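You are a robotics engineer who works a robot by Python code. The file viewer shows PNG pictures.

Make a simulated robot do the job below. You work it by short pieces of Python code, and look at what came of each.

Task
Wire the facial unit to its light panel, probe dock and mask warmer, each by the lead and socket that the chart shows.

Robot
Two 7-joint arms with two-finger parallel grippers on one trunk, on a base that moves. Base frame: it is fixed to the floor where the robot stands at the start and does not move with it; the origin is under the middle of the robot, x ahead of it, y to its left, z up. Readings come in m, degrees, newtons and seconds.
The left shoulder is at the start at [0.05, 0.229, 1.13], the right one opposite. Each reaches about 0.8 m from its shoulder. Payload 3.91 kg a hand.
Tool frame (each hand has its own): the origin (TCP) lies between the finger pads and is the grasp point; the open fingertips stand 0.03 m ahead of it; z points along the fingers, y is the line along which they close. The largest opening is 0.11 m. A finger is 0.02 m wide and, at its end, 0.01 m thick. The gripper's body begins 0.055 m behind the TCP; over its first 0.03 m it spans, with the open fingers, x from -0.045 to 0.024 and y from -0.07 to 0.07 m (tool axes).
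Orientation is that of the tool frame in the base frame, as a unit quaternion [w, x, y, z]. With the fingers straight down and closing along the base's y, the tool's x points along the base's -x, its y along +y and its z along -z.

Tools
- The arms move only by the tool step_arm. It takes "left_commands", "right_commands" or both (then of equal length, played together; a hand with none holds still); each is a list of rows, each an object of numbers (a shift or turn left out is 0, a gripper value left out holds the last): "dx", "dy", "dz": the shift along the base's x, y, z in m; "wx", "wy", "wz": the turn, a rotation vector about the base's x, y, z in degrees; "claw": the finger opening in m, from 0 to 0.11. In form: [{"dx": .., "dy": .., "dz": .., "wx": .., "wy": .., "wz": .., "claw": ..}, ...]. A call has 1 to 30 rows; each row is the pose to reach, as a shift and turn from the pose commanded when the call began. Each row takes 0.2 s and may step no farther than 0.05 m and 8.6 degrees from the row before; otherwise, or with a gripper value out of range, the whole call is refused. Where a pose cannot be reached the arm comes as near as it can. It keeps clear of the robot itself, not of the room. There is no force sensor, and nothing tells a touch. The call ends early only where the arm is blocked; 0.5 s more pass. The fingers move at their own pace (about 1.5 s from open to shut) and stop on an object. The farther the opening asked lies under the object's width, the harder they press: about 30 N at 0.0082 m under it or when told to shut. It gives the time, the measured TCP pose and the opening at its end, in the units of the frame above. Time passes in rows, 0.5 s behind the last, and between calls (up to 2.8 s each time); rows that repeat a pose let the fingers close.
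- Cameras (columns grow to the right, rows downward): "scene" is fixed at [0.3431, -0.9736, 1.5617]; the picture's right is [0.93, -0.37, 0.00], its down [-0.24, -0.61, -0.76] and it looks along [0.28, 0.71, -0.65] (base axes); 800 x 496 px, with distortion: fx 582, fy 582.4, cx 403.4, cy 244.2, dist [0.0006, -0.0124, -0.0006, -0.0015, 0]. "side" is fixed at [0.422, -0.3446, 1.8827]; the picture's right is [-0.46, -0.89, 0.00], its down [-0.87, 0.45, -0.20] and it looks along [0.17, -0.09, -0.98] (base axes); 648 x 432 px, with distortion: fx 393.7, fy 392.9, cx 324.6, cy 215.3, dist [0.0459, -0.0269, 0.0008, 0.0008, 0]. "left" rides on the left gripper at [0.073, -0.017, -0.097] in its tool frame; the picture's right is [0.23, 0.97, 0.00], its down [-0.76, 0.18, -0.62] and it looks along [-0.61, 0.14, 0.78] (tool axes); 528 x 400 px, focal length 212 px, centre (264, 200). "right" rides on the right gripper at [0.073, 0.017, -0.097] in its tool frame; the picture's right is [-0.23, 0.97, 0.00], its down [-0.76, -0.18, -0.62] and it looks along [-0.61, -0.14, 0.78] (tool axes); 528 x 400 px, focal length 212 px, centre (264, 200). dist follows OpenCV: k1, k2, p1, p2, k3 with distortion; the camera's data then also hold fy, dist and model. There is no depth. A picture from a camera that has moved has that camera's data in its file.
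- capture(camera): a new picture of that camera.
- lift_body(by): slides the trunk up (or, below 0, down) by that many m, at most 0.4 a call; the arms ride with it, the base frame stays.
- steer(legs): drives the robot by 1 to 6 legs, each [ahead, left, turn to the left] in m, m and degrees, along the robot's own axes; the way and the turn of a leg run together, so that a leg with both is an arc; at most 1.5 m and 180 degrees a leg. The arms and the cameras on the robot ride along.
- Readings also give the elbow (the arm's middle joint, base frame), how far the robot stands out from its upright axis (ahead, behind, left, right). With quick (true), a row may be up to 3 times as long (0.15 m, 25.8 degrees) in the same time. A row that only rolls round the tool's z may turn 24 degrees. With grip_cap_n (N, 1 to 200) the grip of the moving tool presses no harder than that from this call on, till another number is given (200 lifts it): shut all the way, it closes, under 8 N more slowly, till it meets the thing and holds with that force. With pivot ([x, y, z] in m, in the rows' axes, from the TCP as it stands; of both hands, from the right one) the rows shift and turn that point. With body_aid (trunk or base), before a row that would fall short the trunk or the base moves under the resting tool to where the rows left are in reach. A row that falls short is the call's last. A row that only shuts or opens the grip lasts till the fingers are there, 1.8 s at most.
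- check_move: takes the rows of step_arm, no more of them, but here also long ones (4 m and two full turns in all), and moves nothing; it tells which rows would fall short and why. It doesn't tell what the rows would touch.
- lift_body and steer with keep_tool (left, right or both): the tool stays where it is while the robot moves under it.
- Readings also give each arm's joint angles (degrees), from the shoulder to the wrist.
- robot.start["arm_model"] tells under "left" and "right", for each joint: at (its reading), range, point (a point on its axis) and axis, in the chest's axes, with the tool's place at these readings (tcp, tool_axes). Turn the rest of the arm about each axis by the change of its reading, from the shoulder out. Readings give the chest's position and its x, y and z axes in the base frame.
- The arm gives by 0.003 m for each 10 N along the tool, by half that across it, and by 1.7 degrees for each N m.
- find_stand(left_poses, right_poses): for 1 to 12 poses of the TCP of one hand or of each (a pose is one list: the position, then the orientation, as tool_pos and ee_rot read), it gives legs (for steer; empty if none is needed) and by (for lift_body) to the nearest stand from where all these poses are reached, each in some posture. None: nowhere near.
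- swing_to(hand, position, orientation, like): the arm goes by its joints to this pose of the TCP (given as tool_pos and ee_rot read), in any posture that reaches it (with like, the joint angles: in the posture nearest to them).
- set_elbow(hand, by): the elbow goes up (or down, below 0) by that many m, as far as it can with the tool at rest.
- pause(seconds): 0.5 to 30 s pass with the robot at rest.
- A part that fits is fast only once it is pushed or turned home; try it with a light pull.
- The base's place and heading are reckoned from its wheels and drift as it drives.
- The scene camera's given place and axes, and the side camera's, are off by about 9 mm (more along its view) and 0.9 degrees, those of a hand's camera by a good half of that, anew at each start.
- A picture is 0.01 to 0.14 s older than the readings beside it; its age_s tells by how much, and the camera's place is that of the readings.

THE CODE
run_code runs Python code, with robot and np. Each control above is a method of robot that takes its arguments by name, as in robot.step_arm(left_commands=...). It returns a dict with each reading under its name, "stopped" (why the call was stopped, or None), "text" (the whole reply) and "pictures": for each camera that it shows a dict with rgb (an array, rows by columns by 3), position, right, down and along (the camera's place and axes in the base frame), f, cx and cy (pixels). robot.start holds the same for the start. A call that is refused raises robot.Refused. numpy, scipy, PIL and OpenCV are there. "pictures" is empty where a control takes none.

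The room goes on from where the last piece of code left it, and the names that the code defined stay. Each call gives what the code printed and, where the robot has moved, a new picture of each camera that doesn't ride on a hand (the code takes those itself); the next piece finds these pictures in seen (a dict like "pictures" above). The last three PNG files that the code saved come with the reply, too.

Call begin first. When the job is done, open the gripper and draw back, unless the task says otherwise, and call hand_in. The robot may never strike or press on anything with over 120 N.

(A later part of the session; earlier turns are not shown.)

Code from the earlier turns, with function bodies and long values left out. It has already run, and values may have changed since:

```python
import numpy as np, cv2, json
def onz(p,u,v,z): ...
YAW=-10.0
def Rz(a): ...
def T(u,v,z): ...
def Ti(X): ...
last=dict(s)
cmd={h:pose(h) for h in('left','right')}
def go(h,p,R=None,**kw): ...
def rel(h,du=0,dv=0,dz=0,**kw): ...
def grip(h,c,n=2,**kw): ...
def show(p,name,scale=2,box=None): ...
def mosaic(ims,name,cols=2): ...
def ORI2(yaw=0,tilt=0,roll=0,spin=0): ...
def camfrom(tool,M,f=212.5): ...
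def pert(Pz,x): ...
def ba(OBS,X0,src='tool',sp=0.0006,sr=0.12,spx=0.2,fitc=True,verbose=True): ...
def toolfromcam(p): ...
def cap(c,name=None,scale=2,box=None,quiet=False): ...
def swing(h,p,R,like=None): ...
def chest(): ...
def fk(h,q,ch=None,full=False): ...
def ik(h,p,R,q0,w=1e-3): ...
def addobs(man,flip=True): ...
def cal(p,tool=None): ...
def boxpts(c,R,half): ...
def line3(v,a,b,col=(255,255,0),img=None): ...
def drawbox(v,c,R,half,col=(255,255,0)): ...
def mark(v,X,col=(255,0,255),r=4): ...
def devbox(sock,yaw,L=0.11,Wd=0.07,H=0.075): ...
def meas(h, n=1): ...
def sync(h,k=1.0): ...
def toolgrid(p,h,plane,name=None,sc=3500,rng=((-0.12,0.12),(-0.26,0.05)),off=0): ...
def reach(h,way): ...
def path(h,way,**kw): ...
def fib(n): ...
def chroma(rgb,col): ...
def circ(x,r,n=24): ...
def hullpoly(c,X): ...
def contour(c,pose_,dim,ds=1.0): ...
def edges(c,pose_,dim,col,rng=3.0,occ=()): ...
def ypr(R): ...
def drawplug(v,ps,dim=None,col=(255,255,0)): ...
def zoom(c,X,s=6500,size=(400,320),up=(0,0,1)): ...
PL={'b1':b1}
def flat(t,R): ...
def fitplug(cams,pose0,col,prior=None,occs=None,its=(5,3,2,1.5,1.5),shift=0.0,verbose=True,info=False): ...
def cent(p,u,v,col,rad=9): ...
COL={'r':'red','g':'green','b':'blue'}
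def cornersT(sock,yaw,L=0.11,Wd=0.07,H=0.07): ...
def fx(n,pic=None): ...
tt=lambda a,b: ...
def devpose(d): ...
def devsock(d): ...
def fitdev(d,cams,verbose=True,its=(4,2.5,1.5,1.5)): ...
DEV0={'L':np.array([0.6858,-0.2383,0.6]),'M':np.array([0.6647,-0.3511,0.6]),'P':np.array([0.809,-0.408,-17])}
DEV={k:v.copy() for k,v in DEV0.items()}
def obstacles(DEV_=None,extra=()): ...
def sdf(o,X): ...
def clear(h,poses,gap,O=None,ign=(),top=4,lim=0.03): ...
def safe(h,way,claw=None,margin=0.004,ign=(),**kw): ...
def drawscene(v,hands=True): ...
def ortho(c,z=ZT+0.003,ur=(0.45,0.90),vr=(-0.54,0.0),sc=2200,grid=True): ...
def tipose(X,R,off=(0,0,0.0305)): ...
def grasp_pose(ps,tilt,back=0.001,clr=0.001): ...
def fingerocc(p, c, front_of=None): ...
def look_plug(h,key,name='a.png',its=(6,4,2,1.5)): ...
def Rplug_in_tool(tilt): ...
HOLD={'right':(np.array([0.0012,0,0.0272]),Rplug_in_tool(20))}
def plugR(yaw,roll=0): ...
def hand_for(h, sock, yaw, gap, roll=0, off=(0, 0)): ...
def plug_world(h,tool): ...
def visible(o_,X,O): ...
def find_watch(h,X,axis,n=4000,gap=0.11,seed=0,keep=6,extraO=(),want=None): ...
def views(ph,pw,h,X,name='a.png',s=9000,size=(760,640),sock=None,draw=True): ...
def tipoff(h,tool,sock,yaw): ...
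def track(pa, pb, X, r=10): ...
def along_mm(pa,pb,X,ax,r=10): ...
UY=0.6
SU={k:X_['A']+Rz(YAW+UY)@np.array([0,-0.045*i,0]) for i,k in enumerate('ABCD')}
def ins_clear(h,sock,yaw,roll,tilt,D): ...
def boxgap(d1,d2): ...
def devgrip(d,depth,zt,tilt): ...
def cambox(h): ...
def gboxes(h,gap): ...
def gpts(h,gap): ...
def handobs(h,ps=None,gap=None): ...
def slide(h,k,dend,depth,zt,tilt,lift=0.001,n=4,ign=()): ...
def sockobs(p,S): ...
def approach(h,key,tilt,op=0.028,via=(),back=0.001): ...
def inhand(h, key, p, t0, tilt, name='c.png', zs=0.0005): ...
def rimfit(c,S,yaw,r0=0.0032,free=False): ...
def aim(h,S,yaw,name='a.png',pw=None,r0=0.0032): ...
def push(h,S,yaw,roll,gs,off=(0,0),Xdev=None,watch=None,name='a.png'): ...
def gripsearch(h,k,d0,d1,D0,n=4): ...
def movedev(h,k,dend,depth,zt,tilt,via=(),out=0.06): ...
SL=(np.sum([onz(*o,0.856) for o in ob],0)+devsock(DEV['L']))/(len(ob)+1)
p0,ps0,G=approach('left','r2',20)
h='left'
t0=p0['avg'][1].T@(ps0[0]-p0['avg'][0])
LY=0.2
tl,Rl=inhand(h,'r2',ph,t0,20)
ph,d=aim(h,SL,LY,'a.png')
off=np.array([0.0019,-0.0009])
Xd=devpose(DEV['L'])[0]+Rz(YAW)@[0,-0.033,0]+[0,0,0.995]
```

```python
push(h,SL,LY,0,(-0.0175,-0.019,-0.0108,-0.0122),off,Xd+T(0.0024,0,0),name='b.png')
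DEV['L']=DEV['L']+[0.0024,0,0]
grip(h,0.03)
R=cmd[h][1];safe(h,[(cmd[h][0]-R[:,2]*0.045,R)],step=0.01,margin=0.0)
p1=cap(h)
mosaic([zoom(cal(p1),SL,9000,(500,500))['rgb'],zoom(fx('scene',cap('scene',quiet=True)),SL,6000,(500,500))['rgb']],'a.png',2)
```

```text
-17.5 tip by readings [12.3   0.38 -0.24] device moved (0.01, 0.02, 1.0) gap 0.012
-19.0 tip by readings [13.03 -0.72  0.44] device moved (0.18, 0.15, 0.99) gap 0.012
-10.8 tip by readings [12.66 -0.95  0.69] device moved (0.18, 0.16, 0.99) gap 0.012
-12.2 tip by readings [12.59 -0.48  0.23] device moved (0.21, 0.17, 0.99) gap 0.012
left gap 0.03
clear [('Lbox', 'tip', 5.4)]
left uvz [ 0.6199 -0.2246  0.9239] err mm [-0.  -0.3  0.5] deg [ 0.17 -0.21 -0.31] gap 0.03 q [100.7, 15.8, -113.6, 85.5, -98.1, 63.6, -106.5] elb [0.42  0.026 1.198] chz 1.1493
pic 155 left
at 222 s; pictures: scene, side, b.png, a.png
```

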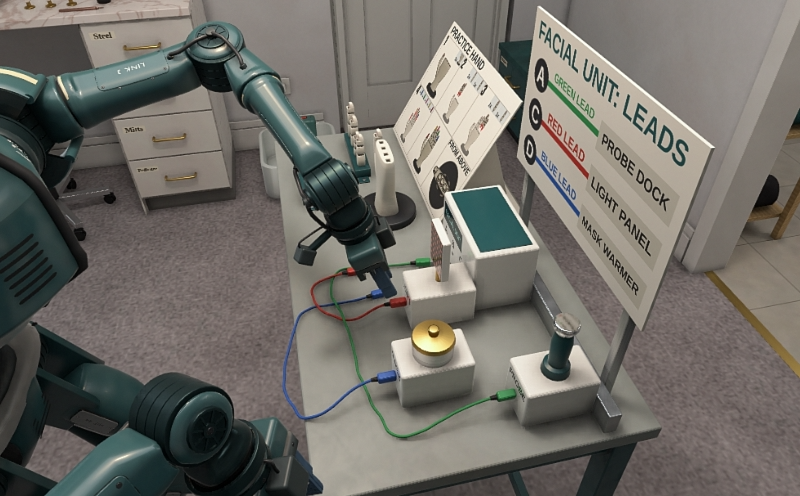

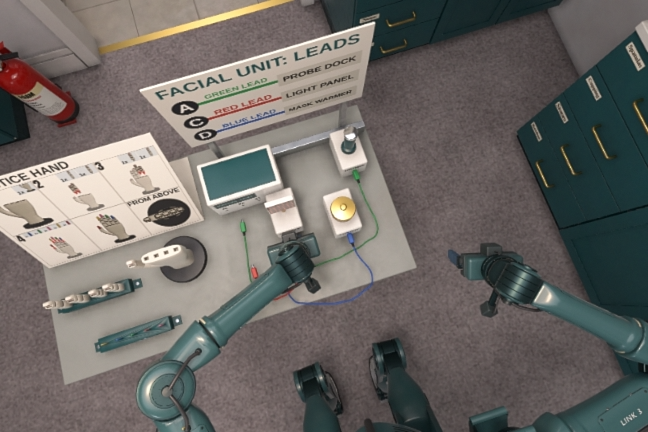

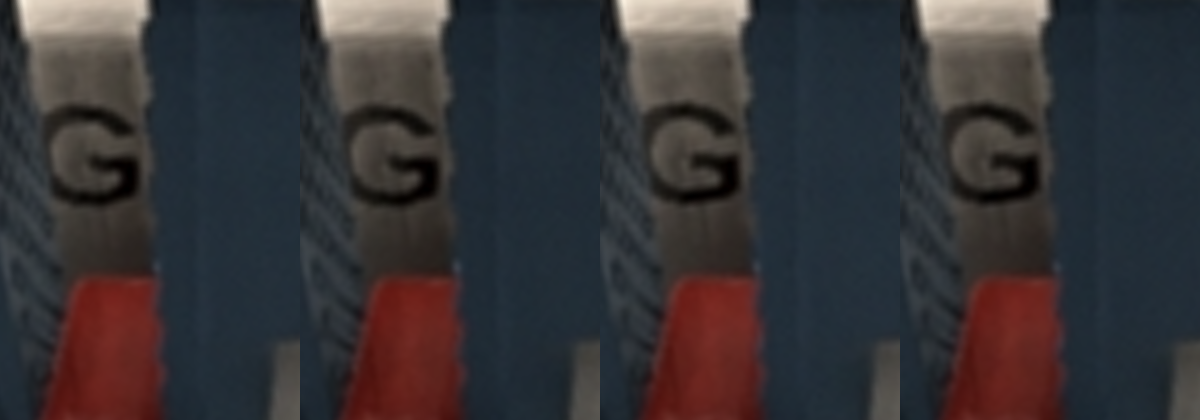

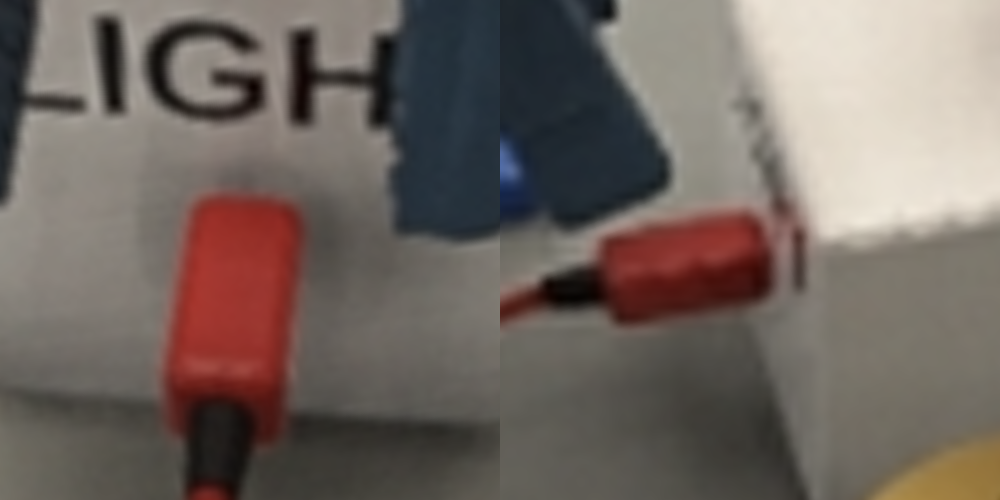

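```python
L2=np.array([0.694,-0.276,-9]);D=dict(DEV);D['L']=L2;print(boxgap(L2,DEV['M']),np.linalg.norm(L2[:2]-DEV0['L'][:2]))
for k,rl in(('D',35),('D',40),('C',10)): print('   ',k,rl,ins_clear('left',SU[k],UY,rl,25,D))
print(clear('left',[devgrip(L2,0.024,0.86,28)],0.088,obstacles(D)))
rel('left',du=-0.01,dz=0.025,quiet=True)
movedev('left','L',L2,0.024,0.86,28)
safe('left',[(T(0.56,-0.16,0.95),ORI2(0,22))],quiet=True);pl=cap('left','b.png')
sdp=cap('side',quiet=True)
for k in 'ML': DEV[k]=fitdev(DEV[k],[fx('side',sdp)])
```

```text
0.017922453178503352 0.03739383183706557
    D 35 ([('Lbox', 'tip', 13.1), ('Lpanel', 'body', 13.2)], [('unit', 'tip', 2.3)])
    D 40 ([('Lbox', 'tip', 13.5), ('Lbox', 'tip', 14.6)], [('unit', 'tip', 2.3)])
    C 10 ([('Lpanel', 'body', 22.7), ('Lpanel', 'body', 22.7)], [('unit', 'tip', 2.7)])
[('Mbox', 'finger', 5.1), ('Mpot', 'finger', 9.0), ('Lbox', 'tip', 9.0), ('Lpanel', 'bbox', 24.0)]
left gap 0.0883
clear []
clear [('Lbox', 'tip', 9.1)]
sync left [-0.9 -0.2  0.8] [ 0.18 -0.27 -0.23]
clear [('Lbox', 'tip', 9.0), ('Lpanel', 'bbox', 24.0)]
left gap 0.0716
left uvz [ 0.6504 -0.2663  0.887 ] err mm [ 1.2  2.6 -0.9] deg [0.18 0.35 0.67] gap 0.0716 q [95.8, 8.8, -116.2, 77.0, -106.3, 54.4, -109.6] elb [ 0.426 -0.014  1.171] chz 1.1472
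left gap 0.0879
clear [('Mbox', 'finger', 6.7), ('Lbox', 'tip', 8.9), ('Mpot', 'finger', 10.4), ('Lpanel', 'tip', 25.6)]
clear [('Lbox', 'tip', 24.2), ('Mbox', 'tip', 29.9)]
pic 158 left
dev [ 0.6663 -0.3703  1.5164] n [91] med 0.19
dev [ 0.6957 -0.2731 -8.1034] n [90] med 0.13
at 235 s; pictures: scene, side, b.png
```

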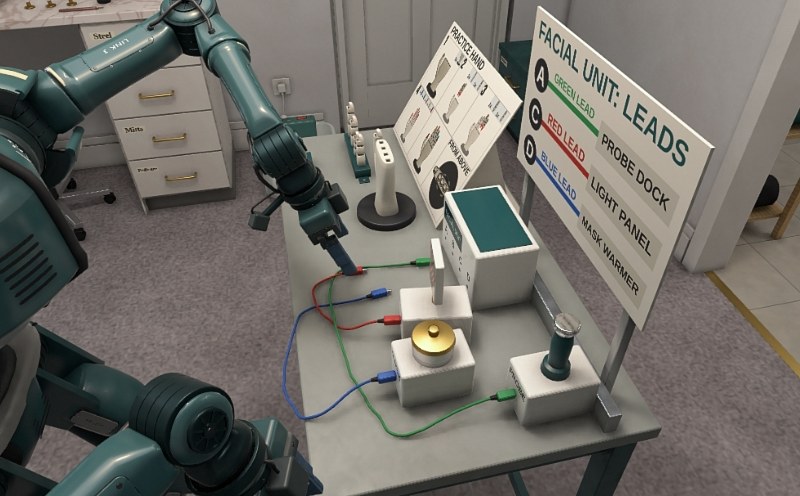

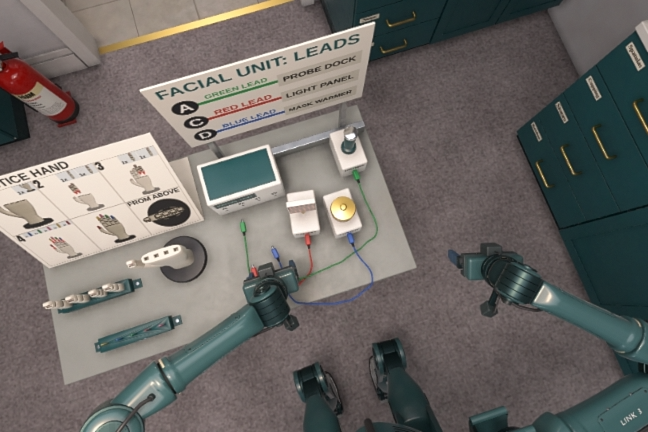

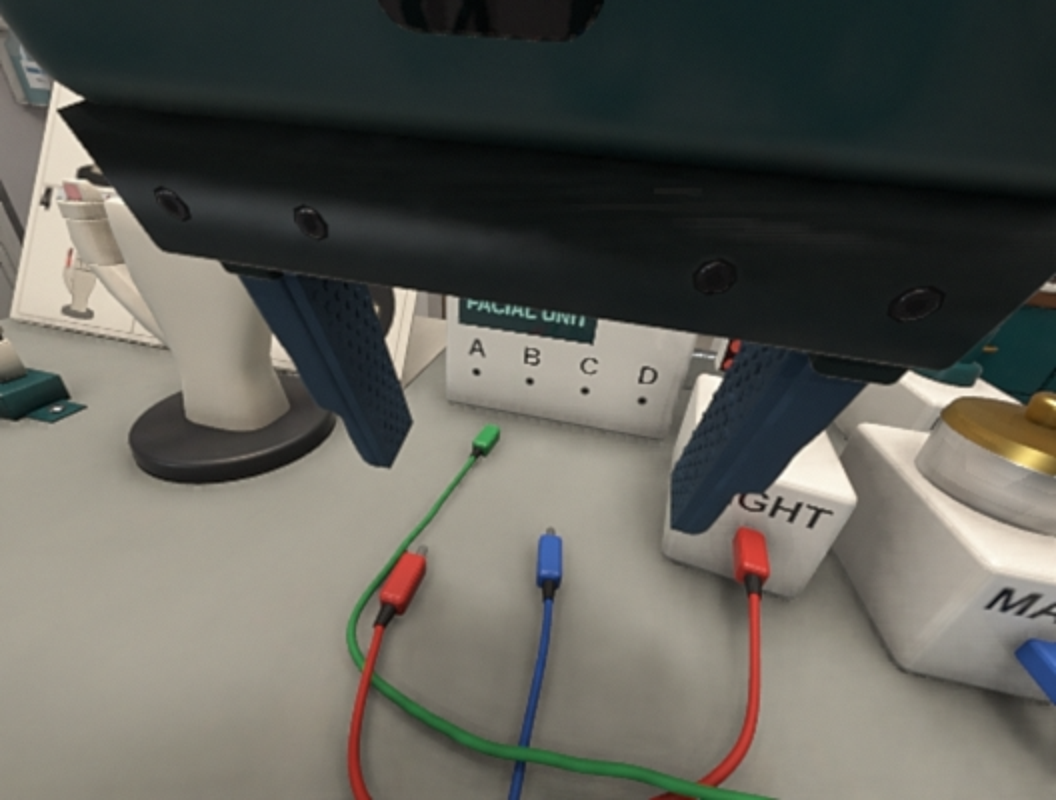

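```python
for k in 'ABCD':
    o=sockobs(pl,SU[k]);print(k,Ti(SU[k]),Ti(onz(*o,0.856)) if o else None)
for k in('b1','r1','g1'):
    PL[k]=fitplug([cal(pl)],PL[k],COL[k[0]],prior=lambda t,R:[flat(t,R)[0]*3]+flat(t,R)[1:],its=(8,6,4,2,1.5));print(k,Ti(PL[k][0]),ypr(PL[k][1]))
p0,ps0,G=approach('left','b1',25,back=0.002)
```

```text
A [ 0.7675 -0.0795  0.856 ] [ 0.768 -0.08   0.856]
B [ 0.768  -0.1245  0.856 ] [ 0.7685 -0.1249  0.856 ]
C [ 0.7684 -0.1695  0.856 ] [ 0.7691 -0.1699  0.856 ]
D [ 0.7689 -0.2145  0.856 ] [ 0.7694 -0.215   0.856 ]
fit blue n [63] med px 0.097 sd [0.42 0.12 0.23 0.95 0.98 0.89] shift [[0.0, 0.0]]
b1 [ 0.6226 -0.1688  0.8268] [ 8.   0.  -0.1]
fit red n [73] med px 0.158 sd [0.35 0.14 0.23 0.98 0.96 1.14] shift [[0.0, 0.0]]
r1 [ 0.5908 -0.1002  0.8268] [-0.5 -0.   0.3]
fit green n [40] med px 0.347 sd [0.85 0.31 0.23 0.99 0.98 2.32] shift [[0.0, 0.0]]
g1 [ 0.7193 -0.1041  0.8268] [-5.  -0.1  0.1]
left gap 0.0279
clear [('table', 'tip', 25.7)]
sync left [ 0.1 -0.4  2.3] [-0.09  0.2  -0.09]
fit blue n [94] med px 0.131 sd [0.32 0.07 0.23 0.86 0.89 0.53] shift [[0.0, 0.0]]
b1 [ 0.6227 -0.1689  0.8268] [8.  0.3 0.3] in tool mm [12.5  0.4 53.3]
clear []
sync left [-0.1  0.5 -1.7] [-0.05  0.08 -0.12]
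clear []
left uvz [ 0.6124 -0.1714  0.8525] err mm [ 0.4 -0.9 -0.7] deg [0.   0.04 0.36] gap 0.0279 q [96.1, 20.9, -121.5, 91.2, -113.1, 57.7, -89.2] elb [0.413 0.052 1.168] chz 1.1481
fit blue n [97] med px 0.239 sd [0.38 0.08 0.23 0.86 0.82 0.53] shift [[0.0, 0.0]]
b1 [ 0.6219 -0.1692  0.8268] [7.9 0.5 0.5] in tool mm [ 2.3  0.5 27.3]
want in tool [ 1.2622  0.     28.4744]
at 240 s; pictures: scene, side, a.png, b.png
```

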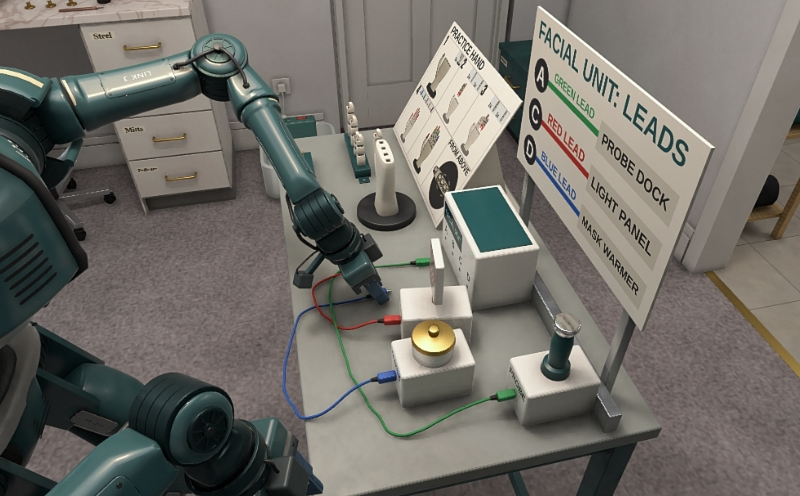

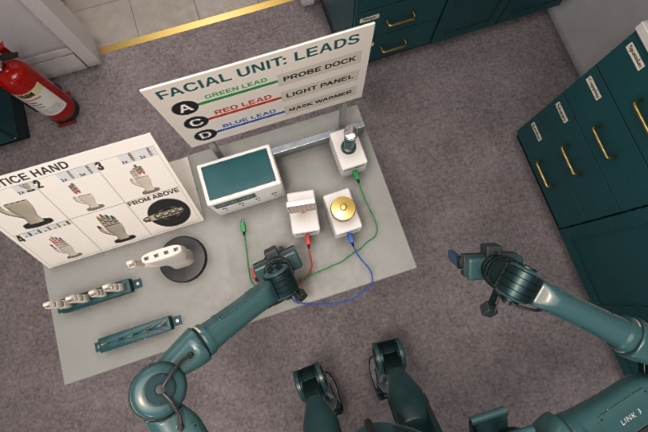

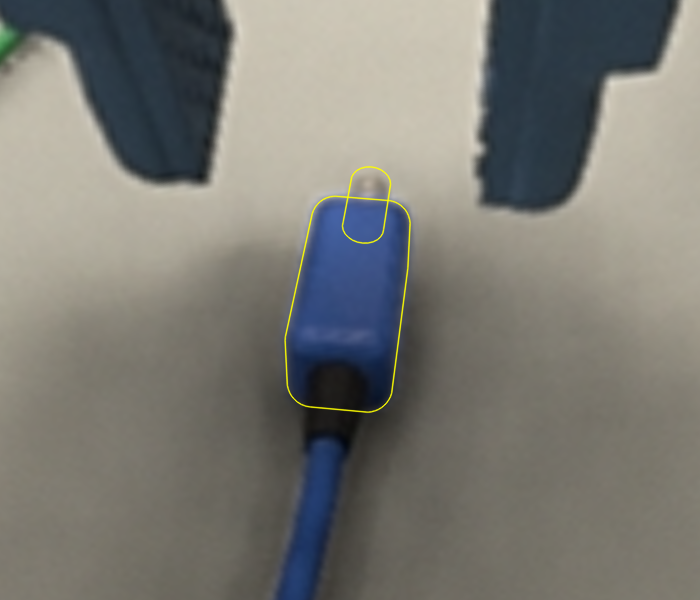

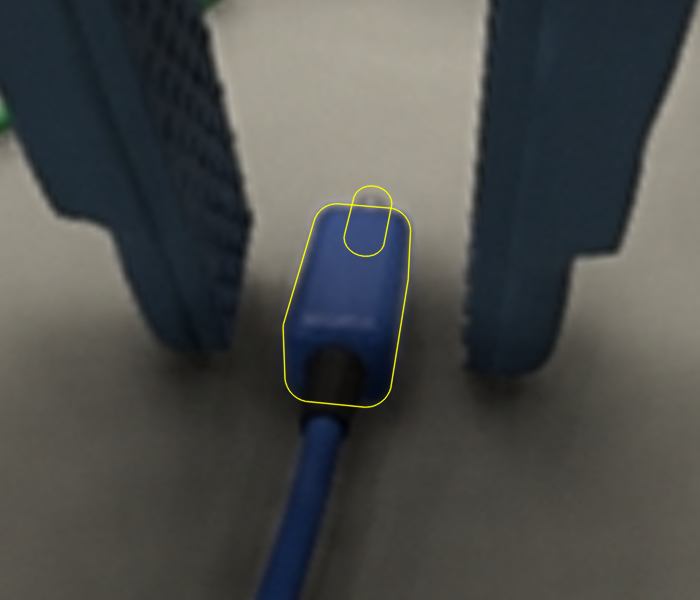

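```python
rel(h,du=-0.0027,dv=-0.0002,dz=0.0003,quiet=True)
p0,ps0=look_plug(h,'b1','b.png')
t0=p0['avg'][1].T@(ps0[0]-p0['avg'][0]);t0[1]=0.0002
grip(h,0.0);rel(h,dz=0.02,step=0.008,quiet=True)
HOLD[h]=(t0,Rplug_in_tool(25));RD=38
safe(h,[hand_for(h,SU['D'],UY,0.10,RD,(0.04,0)),hand_for(h,SU['D'],UY,0.05,RD,(0.015,0))],step=0.008,astep=4);sync(h)
safe(h,[hand_for(h,SU['D'],UY,0.016,RD)],step=0.006,astep=4)
ph=cap(h);tl,Rl=inhand(h,'b1',ph,t0,25)
aim(h,SU['D'],UY,'a.png')
for o in obstacles():
    if o[0]=='hand':
        _,_,P_=fk(h,last['left_joint angles'],full=True);print('forearm to practice hand',sdf(o,P_[3]+(P_[5]-P_[3])*np.linspace(0,1,30)[:,None]).min())
```

```text
fit blue n [94] med px 0.208 sd [0.41 0.07 0.23 0.86 0.84 0.52] shift [[0.0, 0.0]]
b1 [ 0.6203 -0.1686  0.8268] [8.1 0.1 0.4] in tool mm [ 0.4  0.8 27.6]
left gap 0.012
clear [('table', 'tip', 18.6), ('Lbox', 'tip', 18.7)]
left uvz [ 0.6837 -0.1856  0.8743] err mm [-0.2 -0.6 -1.7] deg [-0.02  0.19  0.23] gap 0.012 q [84.2, 31.9, -106.1, 76.3, -79.5, 26.5, -133.0] elb [0.389 0.108 1.114] chz 1.1453
sync left [ 0.  -0.8 -1.1] [0.   0.16 0.21]
clear [('Lbox', 'tip', 9.1), ('Lpanel', 'finger', 15.8), ('table', 'tip', 19.2), ('unit', 'tip', 27.5)]
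left uvz [ 0.7197 -0.1995  0.8754] err mm [ 1.6  0.2 -0.6] deg [0.01 0.16 0.13] gap 0.012 q [81.1, 25.5, -100.7, 64.0, -73.8, 31.0, -142.3] elb [0.404 0.076 1.098] chz 1.1453
pic 166 left
fit blue n [72] med px 0.168 sd [0.64 0.34 0.42 0.41 0.67 0.54] shift [[0.0, 0.0]]
in hand [ 0.322   0.3218 27.631 ] [ 0.1168 -0.1314 -0.0917]
tip rel. seen socket (along,left,up) [-15.07   0.66  -0.15] rim n 19 | by readings [-15.07   0.97  -0.18] | by cmd [-16.   0.   0.]
forearm to practice hand 0.11469827069513837
at 248 s; pictures: scene, side, b.png, c.png, a.png
```

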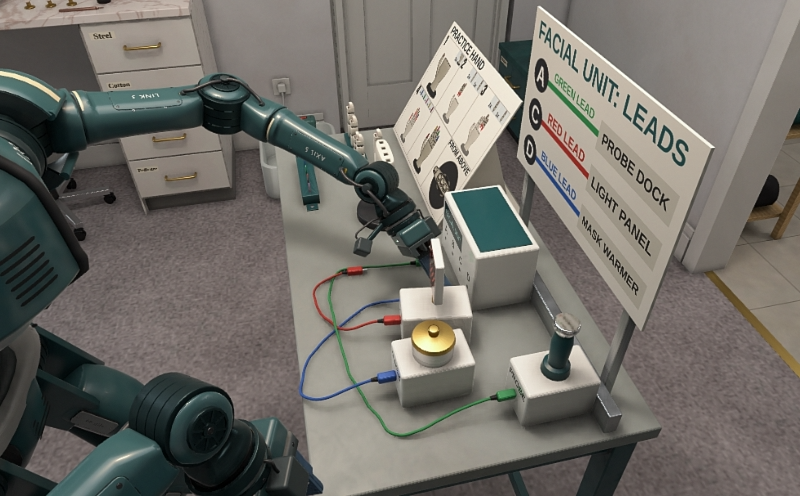

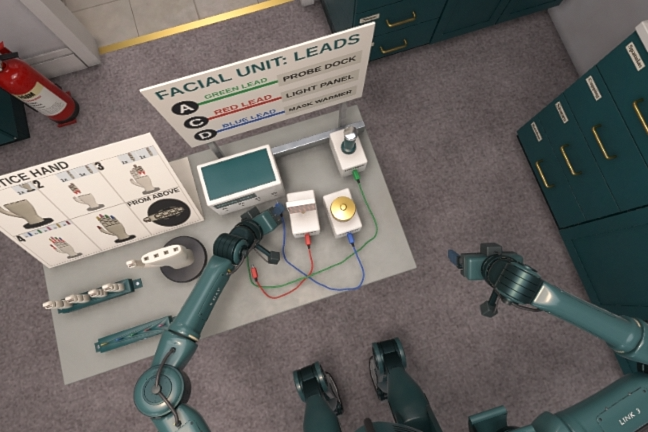

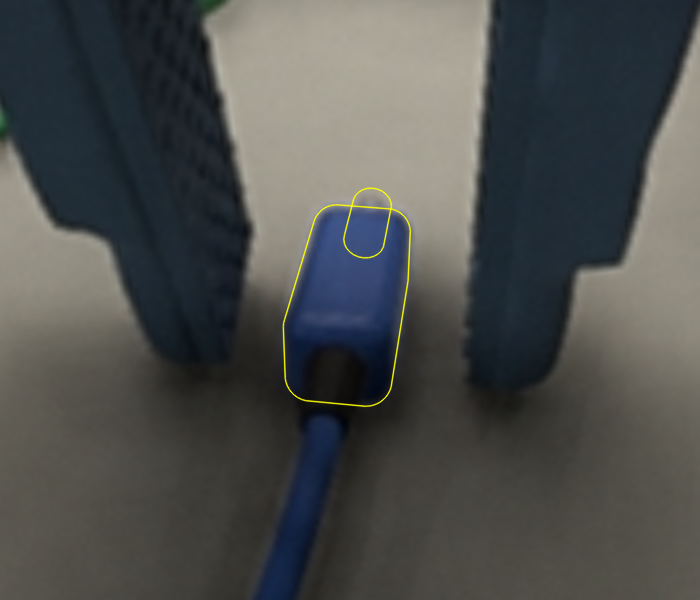

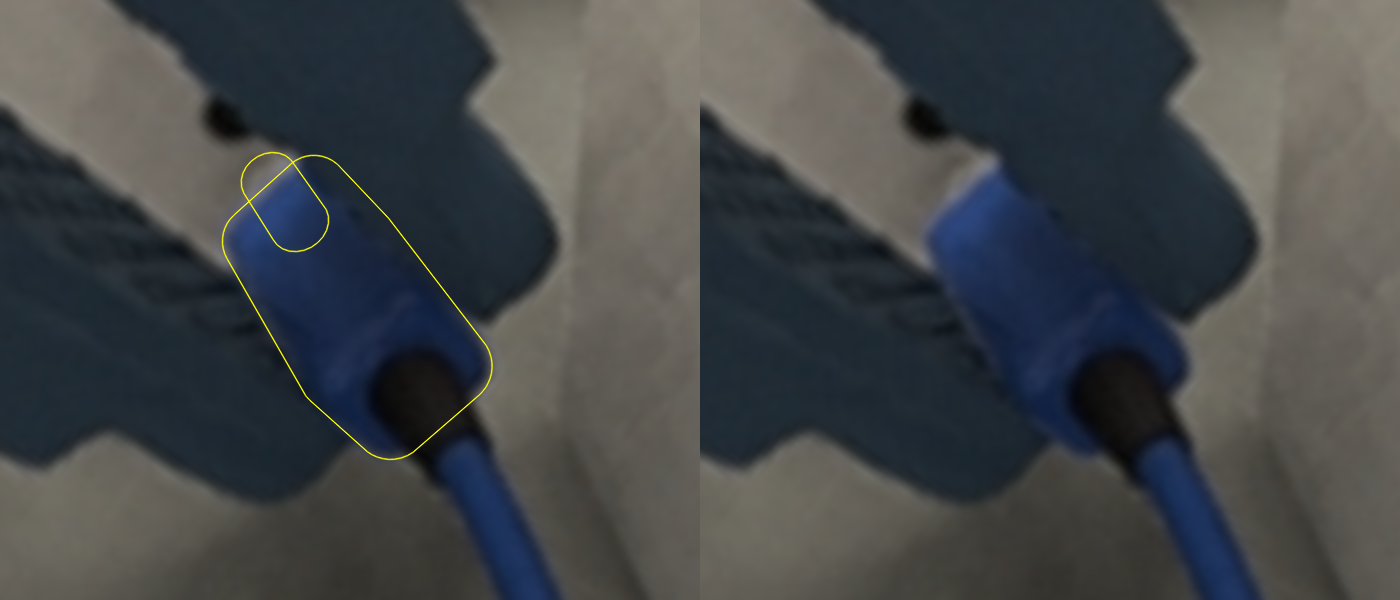

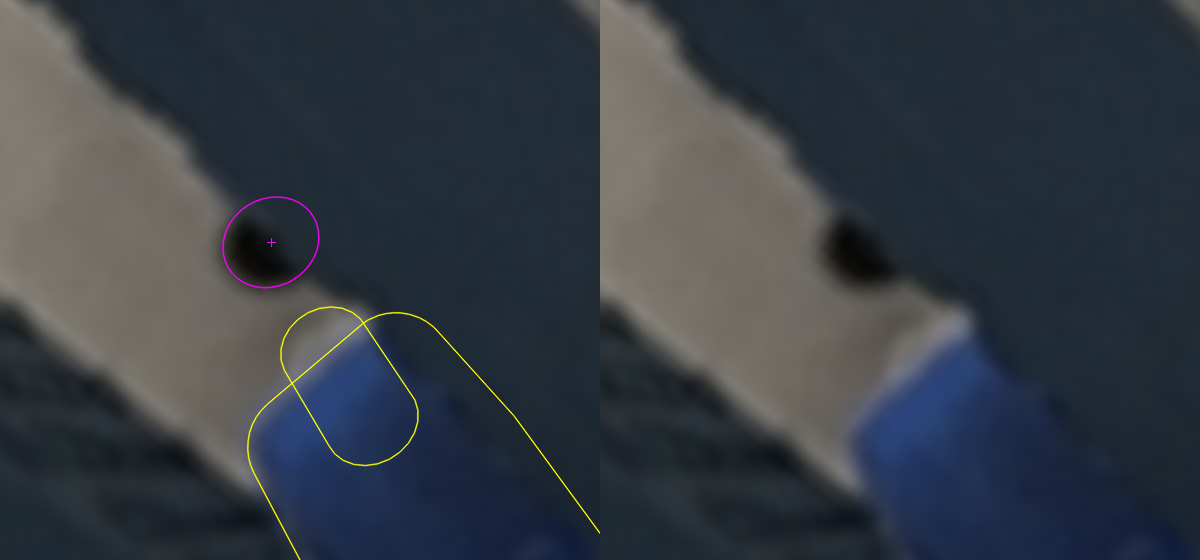

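```python
off=np.array([-0.0006,0.0001])
go(h,*hand_for(h,SU['D'],UY,0.0105,RD,off),step=0.004,hold=2,quiet=True)
ph,d=aim(h,SU['D'],UY,'a.png');show(ph,'b.png')
```

```text
tip rel. seen socket (along,left,up) [-10.23  -0.14   1.17] rim n 31 | by readings [-10.23  -1.1    0.23] | by cmd [-10.5  -0.6   0.1]
at 249 s; pictures: scene, side, a.png, b.png
```

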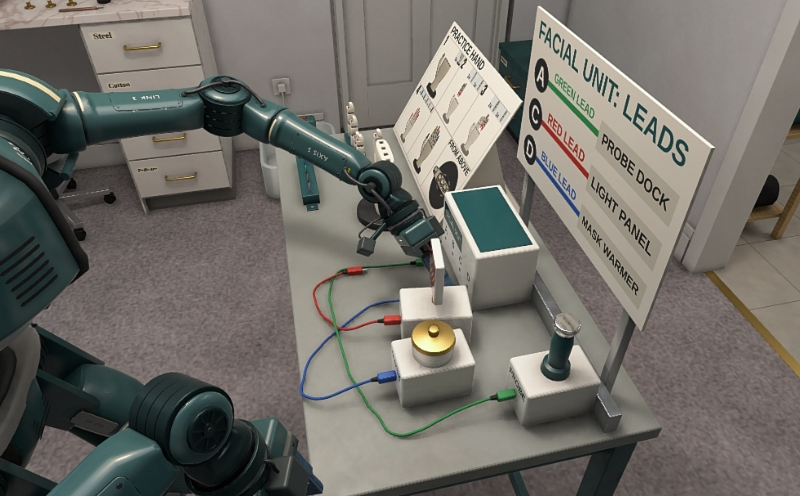

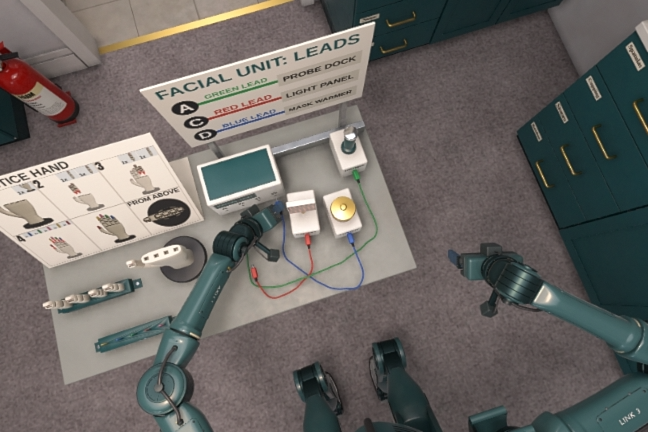

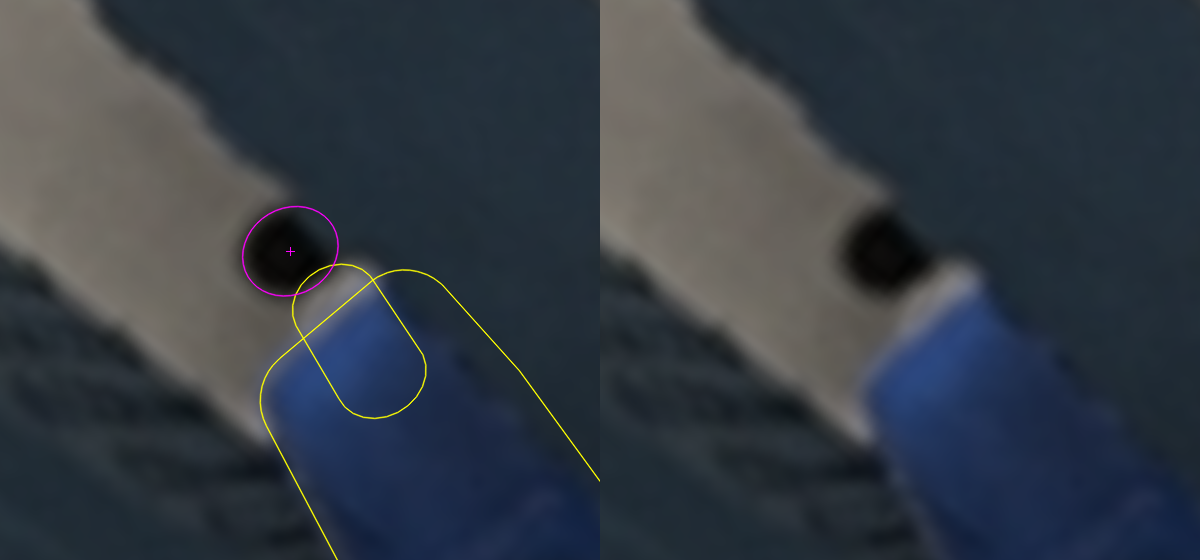

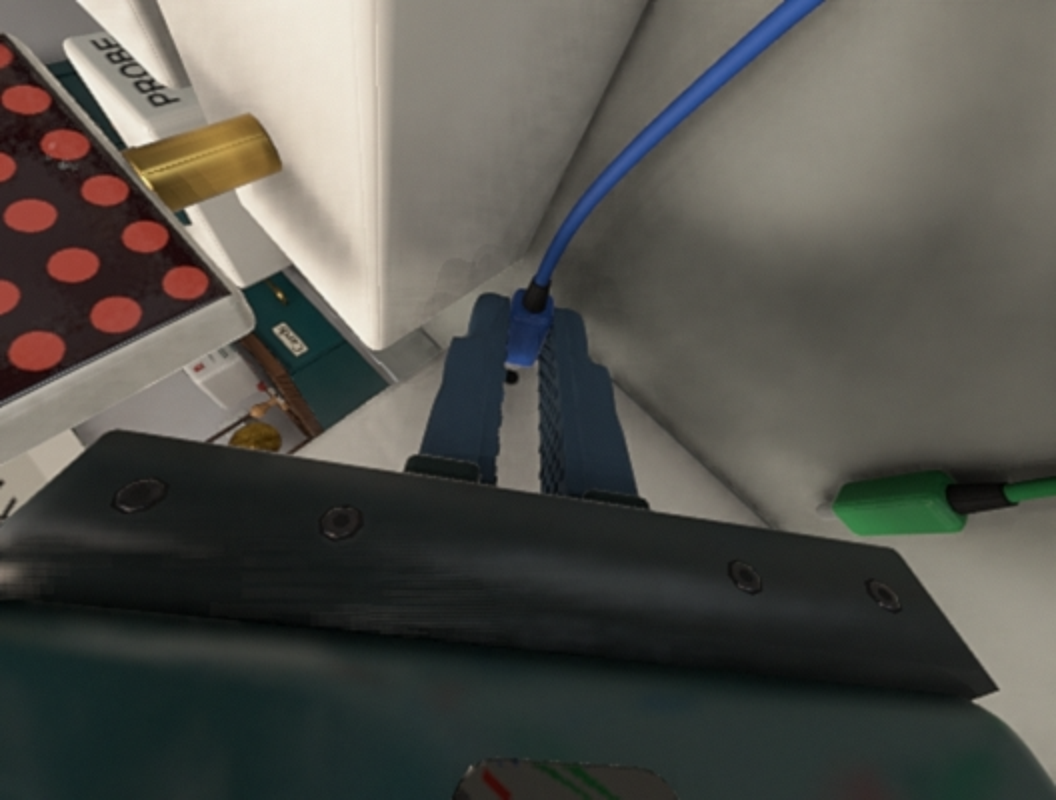

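```python
off=off+[0.0004,-0.0008]
go(h,*hand_for(h,SU['D'],UY,0.0085,RD,off),step=0.004,hold=2,quiet=True)
ph,d=aim(h,SU['D'],UY,'b.png')
def rolled(d,r): c_,s_=np.cos(np.radians(r)),np.sin(np.radians(r));return np.round([d[1]*c_-d[2]*s_,d[1]*s_+d[2]*c_],2)
print(rolled(d,RD))
if abs(rolled(d,RD)[0])<0.55 and abs(rolled(d,RD)[1])<0.9:
    push(h,SU['D'],UY,RD,(0.004,0.001,-0.002,-0.005),off,T(0.77,-0.24,0.95))
```

```text
tip rel. seen socket (along,left,up) [-8.15  0.51 -0.02] rim n 28 | by readings [-8.15  0.28 -0.34] | by cmd [-8.5 -0.2 -0.7]
[0.41 0.3 ]
4.0 tip by readings [-3.88  0.4  -1.21] device moved (0.02, -0.02, 1.0) gap 0.012
1.0 tip by readings [-1.43 -0.04  0.15] device moved (0.11, -0.0, 1.0) gap 0.012
-2.0 tip by readings [ 1.4  -0.09 -0.  ] device moved (0.13, -0.0, 0.99) gap 0.012
-5.0 tip by readings [ 2.64 -0.24 -0.16] device moved (0.13, 0.01, 0.99) gap 0.012
at 252 s; pictures: scene, side, b.png, a.png
```

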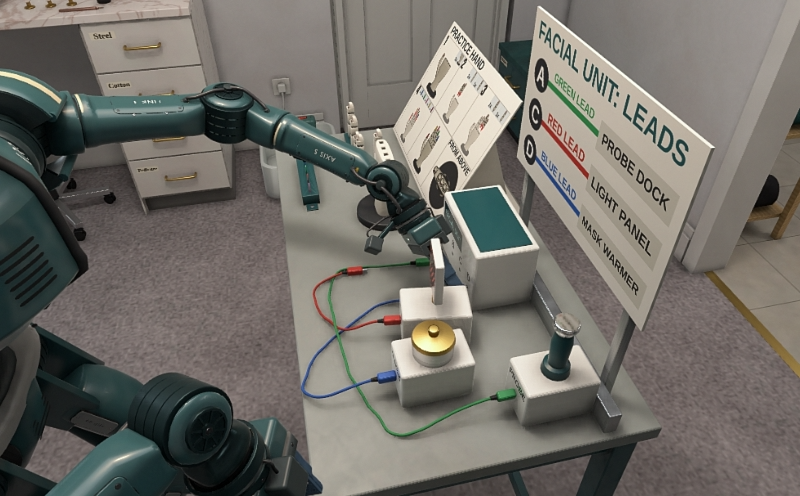

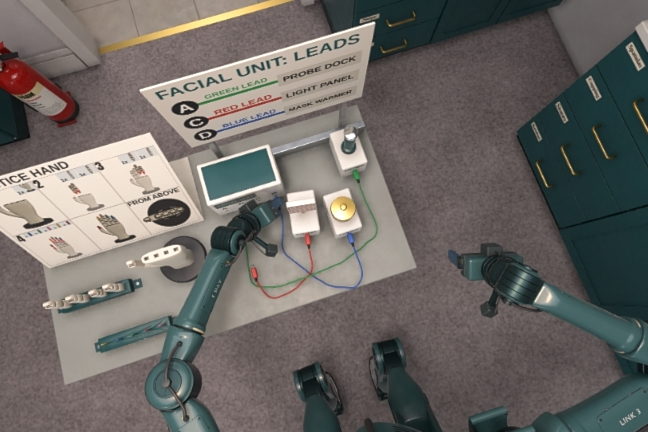

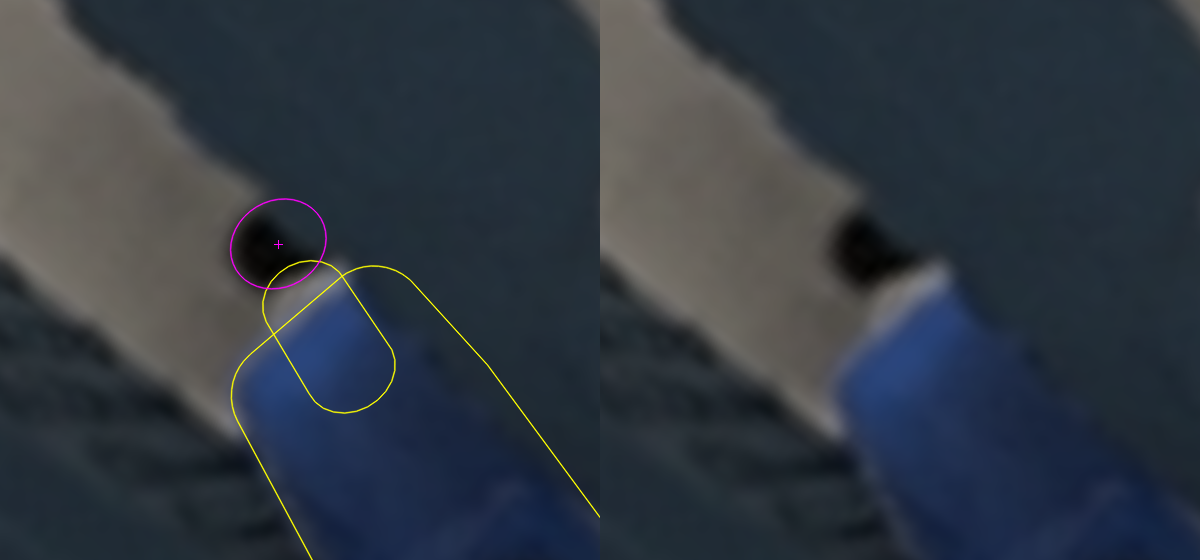

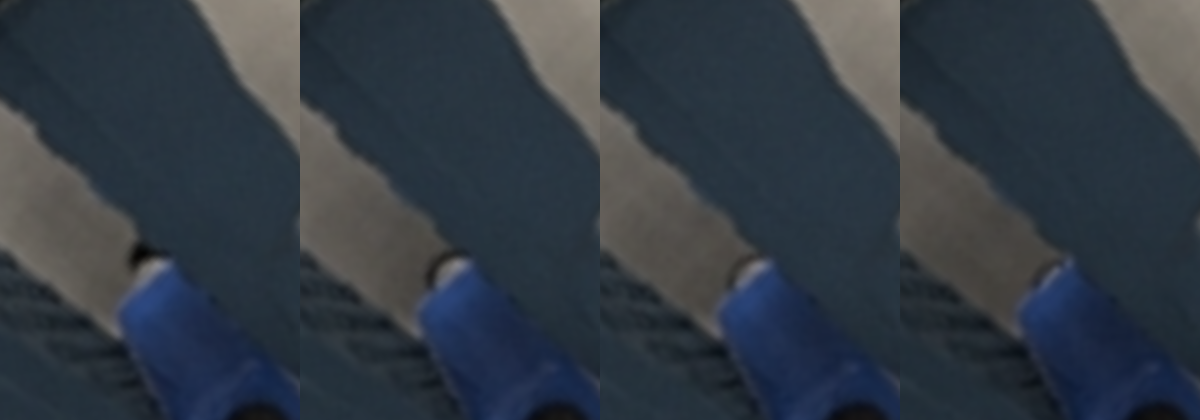

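```python
push(h,SU['D'],UY,RD,(-0.008,-0.010,-0.012,-0.014,-0.0155),off,T(0.77,-0.24,0.95))
```

```text
-8.0 tip by readings [ 3.66 -0.38  0.11] device moved (-0.0, 0.0, 1.0) gap 0.012
-10.0 tip by readings [ 8.43 -0.54  0.58] device moved (0.08, 0.04, 1.0) gap 0.012
-12.0 tip by readings [ 9.33 -0.73  0.27] device moved (0.07, 0.03, 1.0) gap 0.012
-14.0 tip by readings [ 9.14 -0.9  -0.49] device moved (0.11, 0.03, 1.0) gap 0.012
-15.5 tip by readings [ 8.54 -0.65  0.01] device moved (0.08, 0.04, 1.0) gap 0.012
at 255 s; pictures: scene, side, a.png
```

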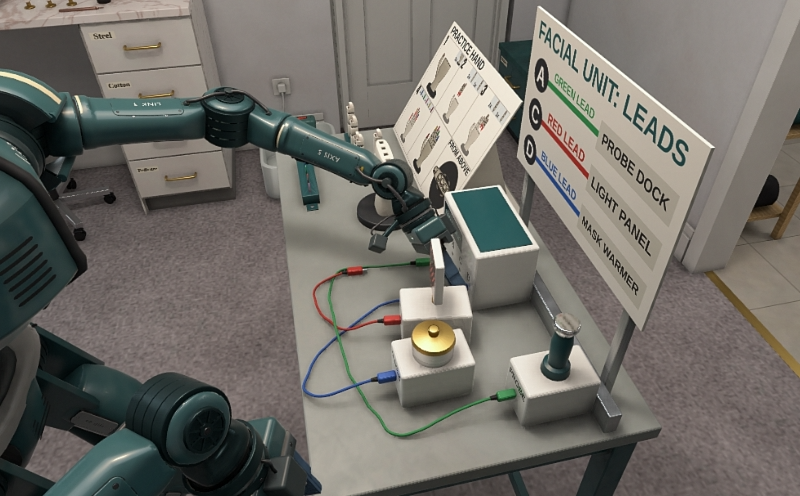

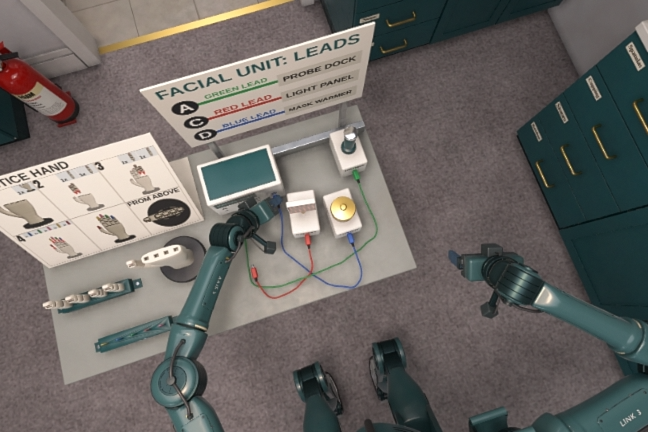

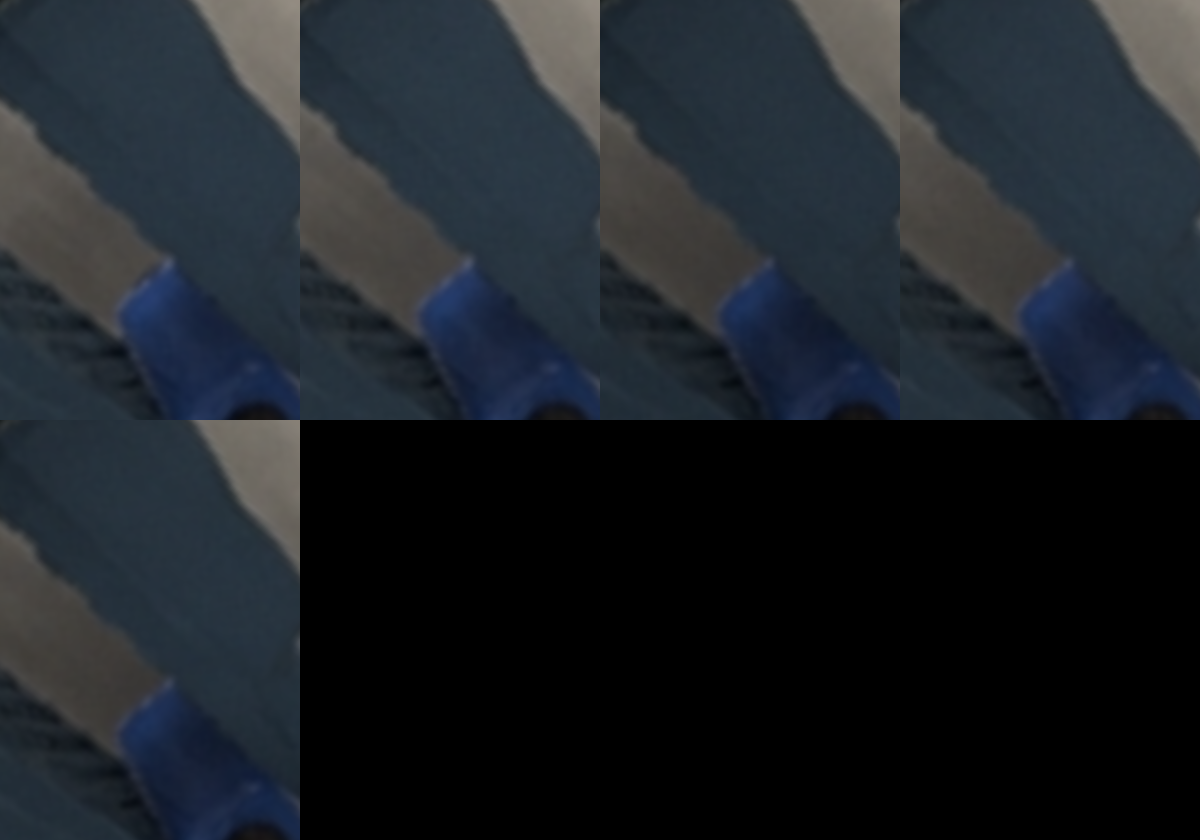

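```python
push(h,SU['D'],UY,RD,(-0.0073,-0.009),off,None,name='b.png')
grip(h,0.024)
R=cmd[h][1];safe(h,[(cmd[h][0]-R[:,2]*0.04,R)],step=0.008,margin=0.0)
p1=cap(h)
safe(h,[(T(0.68,-0.13,0.93),ORI2(-10,25,15))],claw=0.06);p2=cap(h)
mosaic([zoom(cal(p),SU['D']-T(0.01,0,0),7000,(600,500))['rgb'] for p in(p1,p2)],'a.png',2)
```

```text
-7.3 tip by readings [ 8.41 -0.34 -0.05] device moved  gap 0.012
-9.0 tip by readings [ 8.37 -0.39 -0.03] device moved  gap 0.012
left gap 0.024
clear [('unit', 'tip', 5.9), ('Lbox', 'tip', 11.9), ('Lpanel', 'body', 17.7), ('table', 'tip', 21.5)]
left uvz [ 0.7264 -0.1765  0.9031] err mm [ 0.5  0.9 -0.8] deg [-0.16 -0.08 -0.09] gap 0.024 q [83.6, 28.0, -100.2, 64.1, -69.3, 33.9, -146.4] elb [0.399 0.087 1.112] chz 1.1486
pic 195 left
clear [('Lpanel', 'tip', 21.1), ('Lbox', 'tip', 22.2), ('unit', 'tip', 24.7), ('unit', 'tip', 24.9)]
left uvz [ 0.6817 -0.1296  0.9291] err mm [ 1.7  0.4 -0.9] deg [-0.   -0.33 -0.04] gap 0.06 q [97.2, 33.7, -111.4, 79.7, -84.2, 45.1, -141.1] elb [0.386 0.115 1.172] chz 1.1486
pic 196 left
at 261 s; pictures: scene, side, b.png, a.png
```

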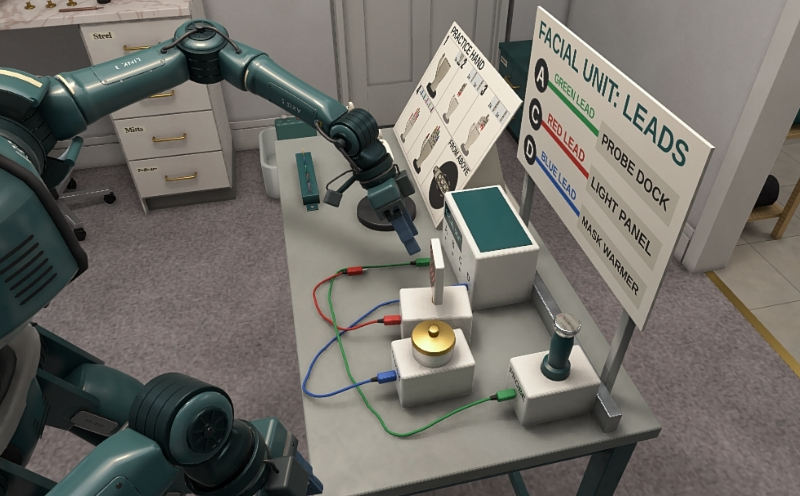

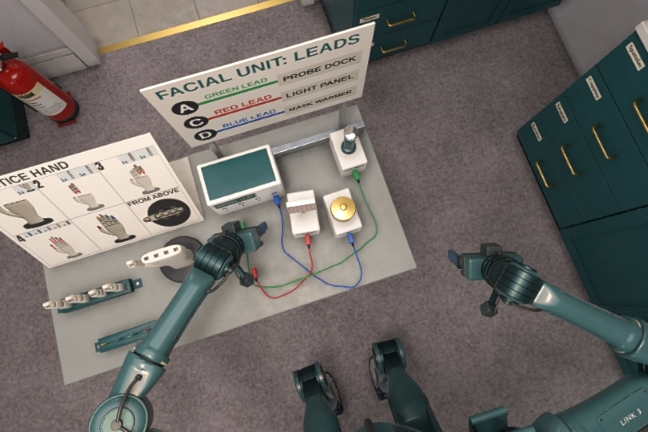

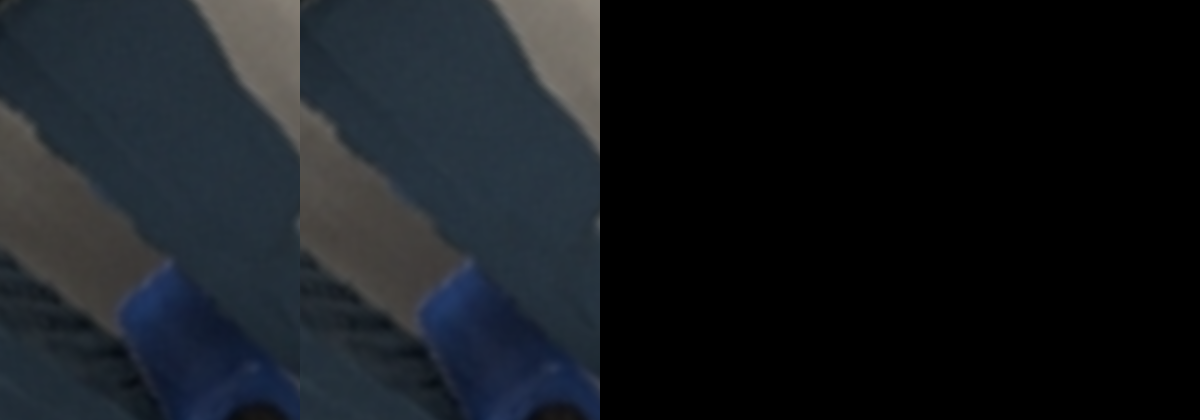

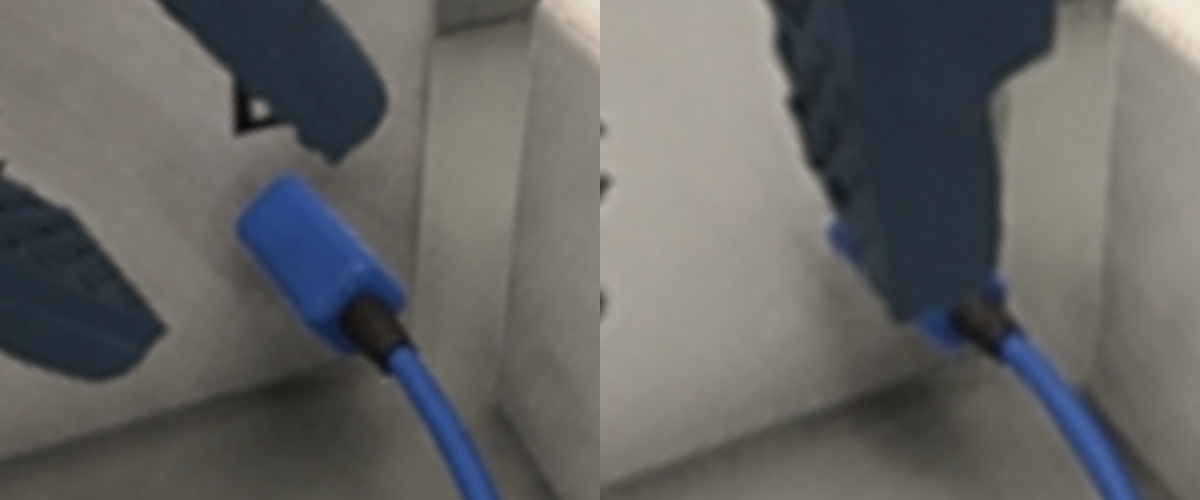

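```python
PL['g1']=(T(0.7175,-0.1042,0.8268),Rz(YAW-6))
p0,ps0,G=approach('left','g1',25,back=0.0)
```

```text
left gap 0.0278
clear [('table', 'tip', 25.7)]
sync left [ 0.9 -1.1  0.9] [ 0.06 -0.16  0.12]
fit green n [92] med px 0.144 sd [0.35 0.1  0.23 0.9  0.9  0.53] shift [[0.0, 0.0]]
g1 [ 0.7173 -0.1045  0.8268] [-6.8  0.3  0.6] in tool mm [11.6  0.6 52.3]
clear []
sync left [ 0.3  1.  -2.4] [ 0.08 -0.2  -0.26]
clear []
left uvz [ 0.7036 -0.1028  0.8519] err mm [-0.9  0.2 -1.3] deg [0.16 0.13 0.11] gap 0.0278 q [92.5, 24.8, -119.4, 69.5, -96.7, 45.4, -133.8] elb [0.409 0.072 1.15 ] chz 1.1486
fit green n [83] med px 0.127 sd [0.47 0.11 0.23 0.88 0.88 0.61] shift [[0.0, 0.0]]
g1 [ 0.7163 -0.1054  0.8268] [-7.4  0.3  0.4] in tool mm [-0.6 -1.  28.9]
want in tool [-0.5489 -0.     29.3229]
at 265 s; pictures: scene, side, a.png, b.png
```

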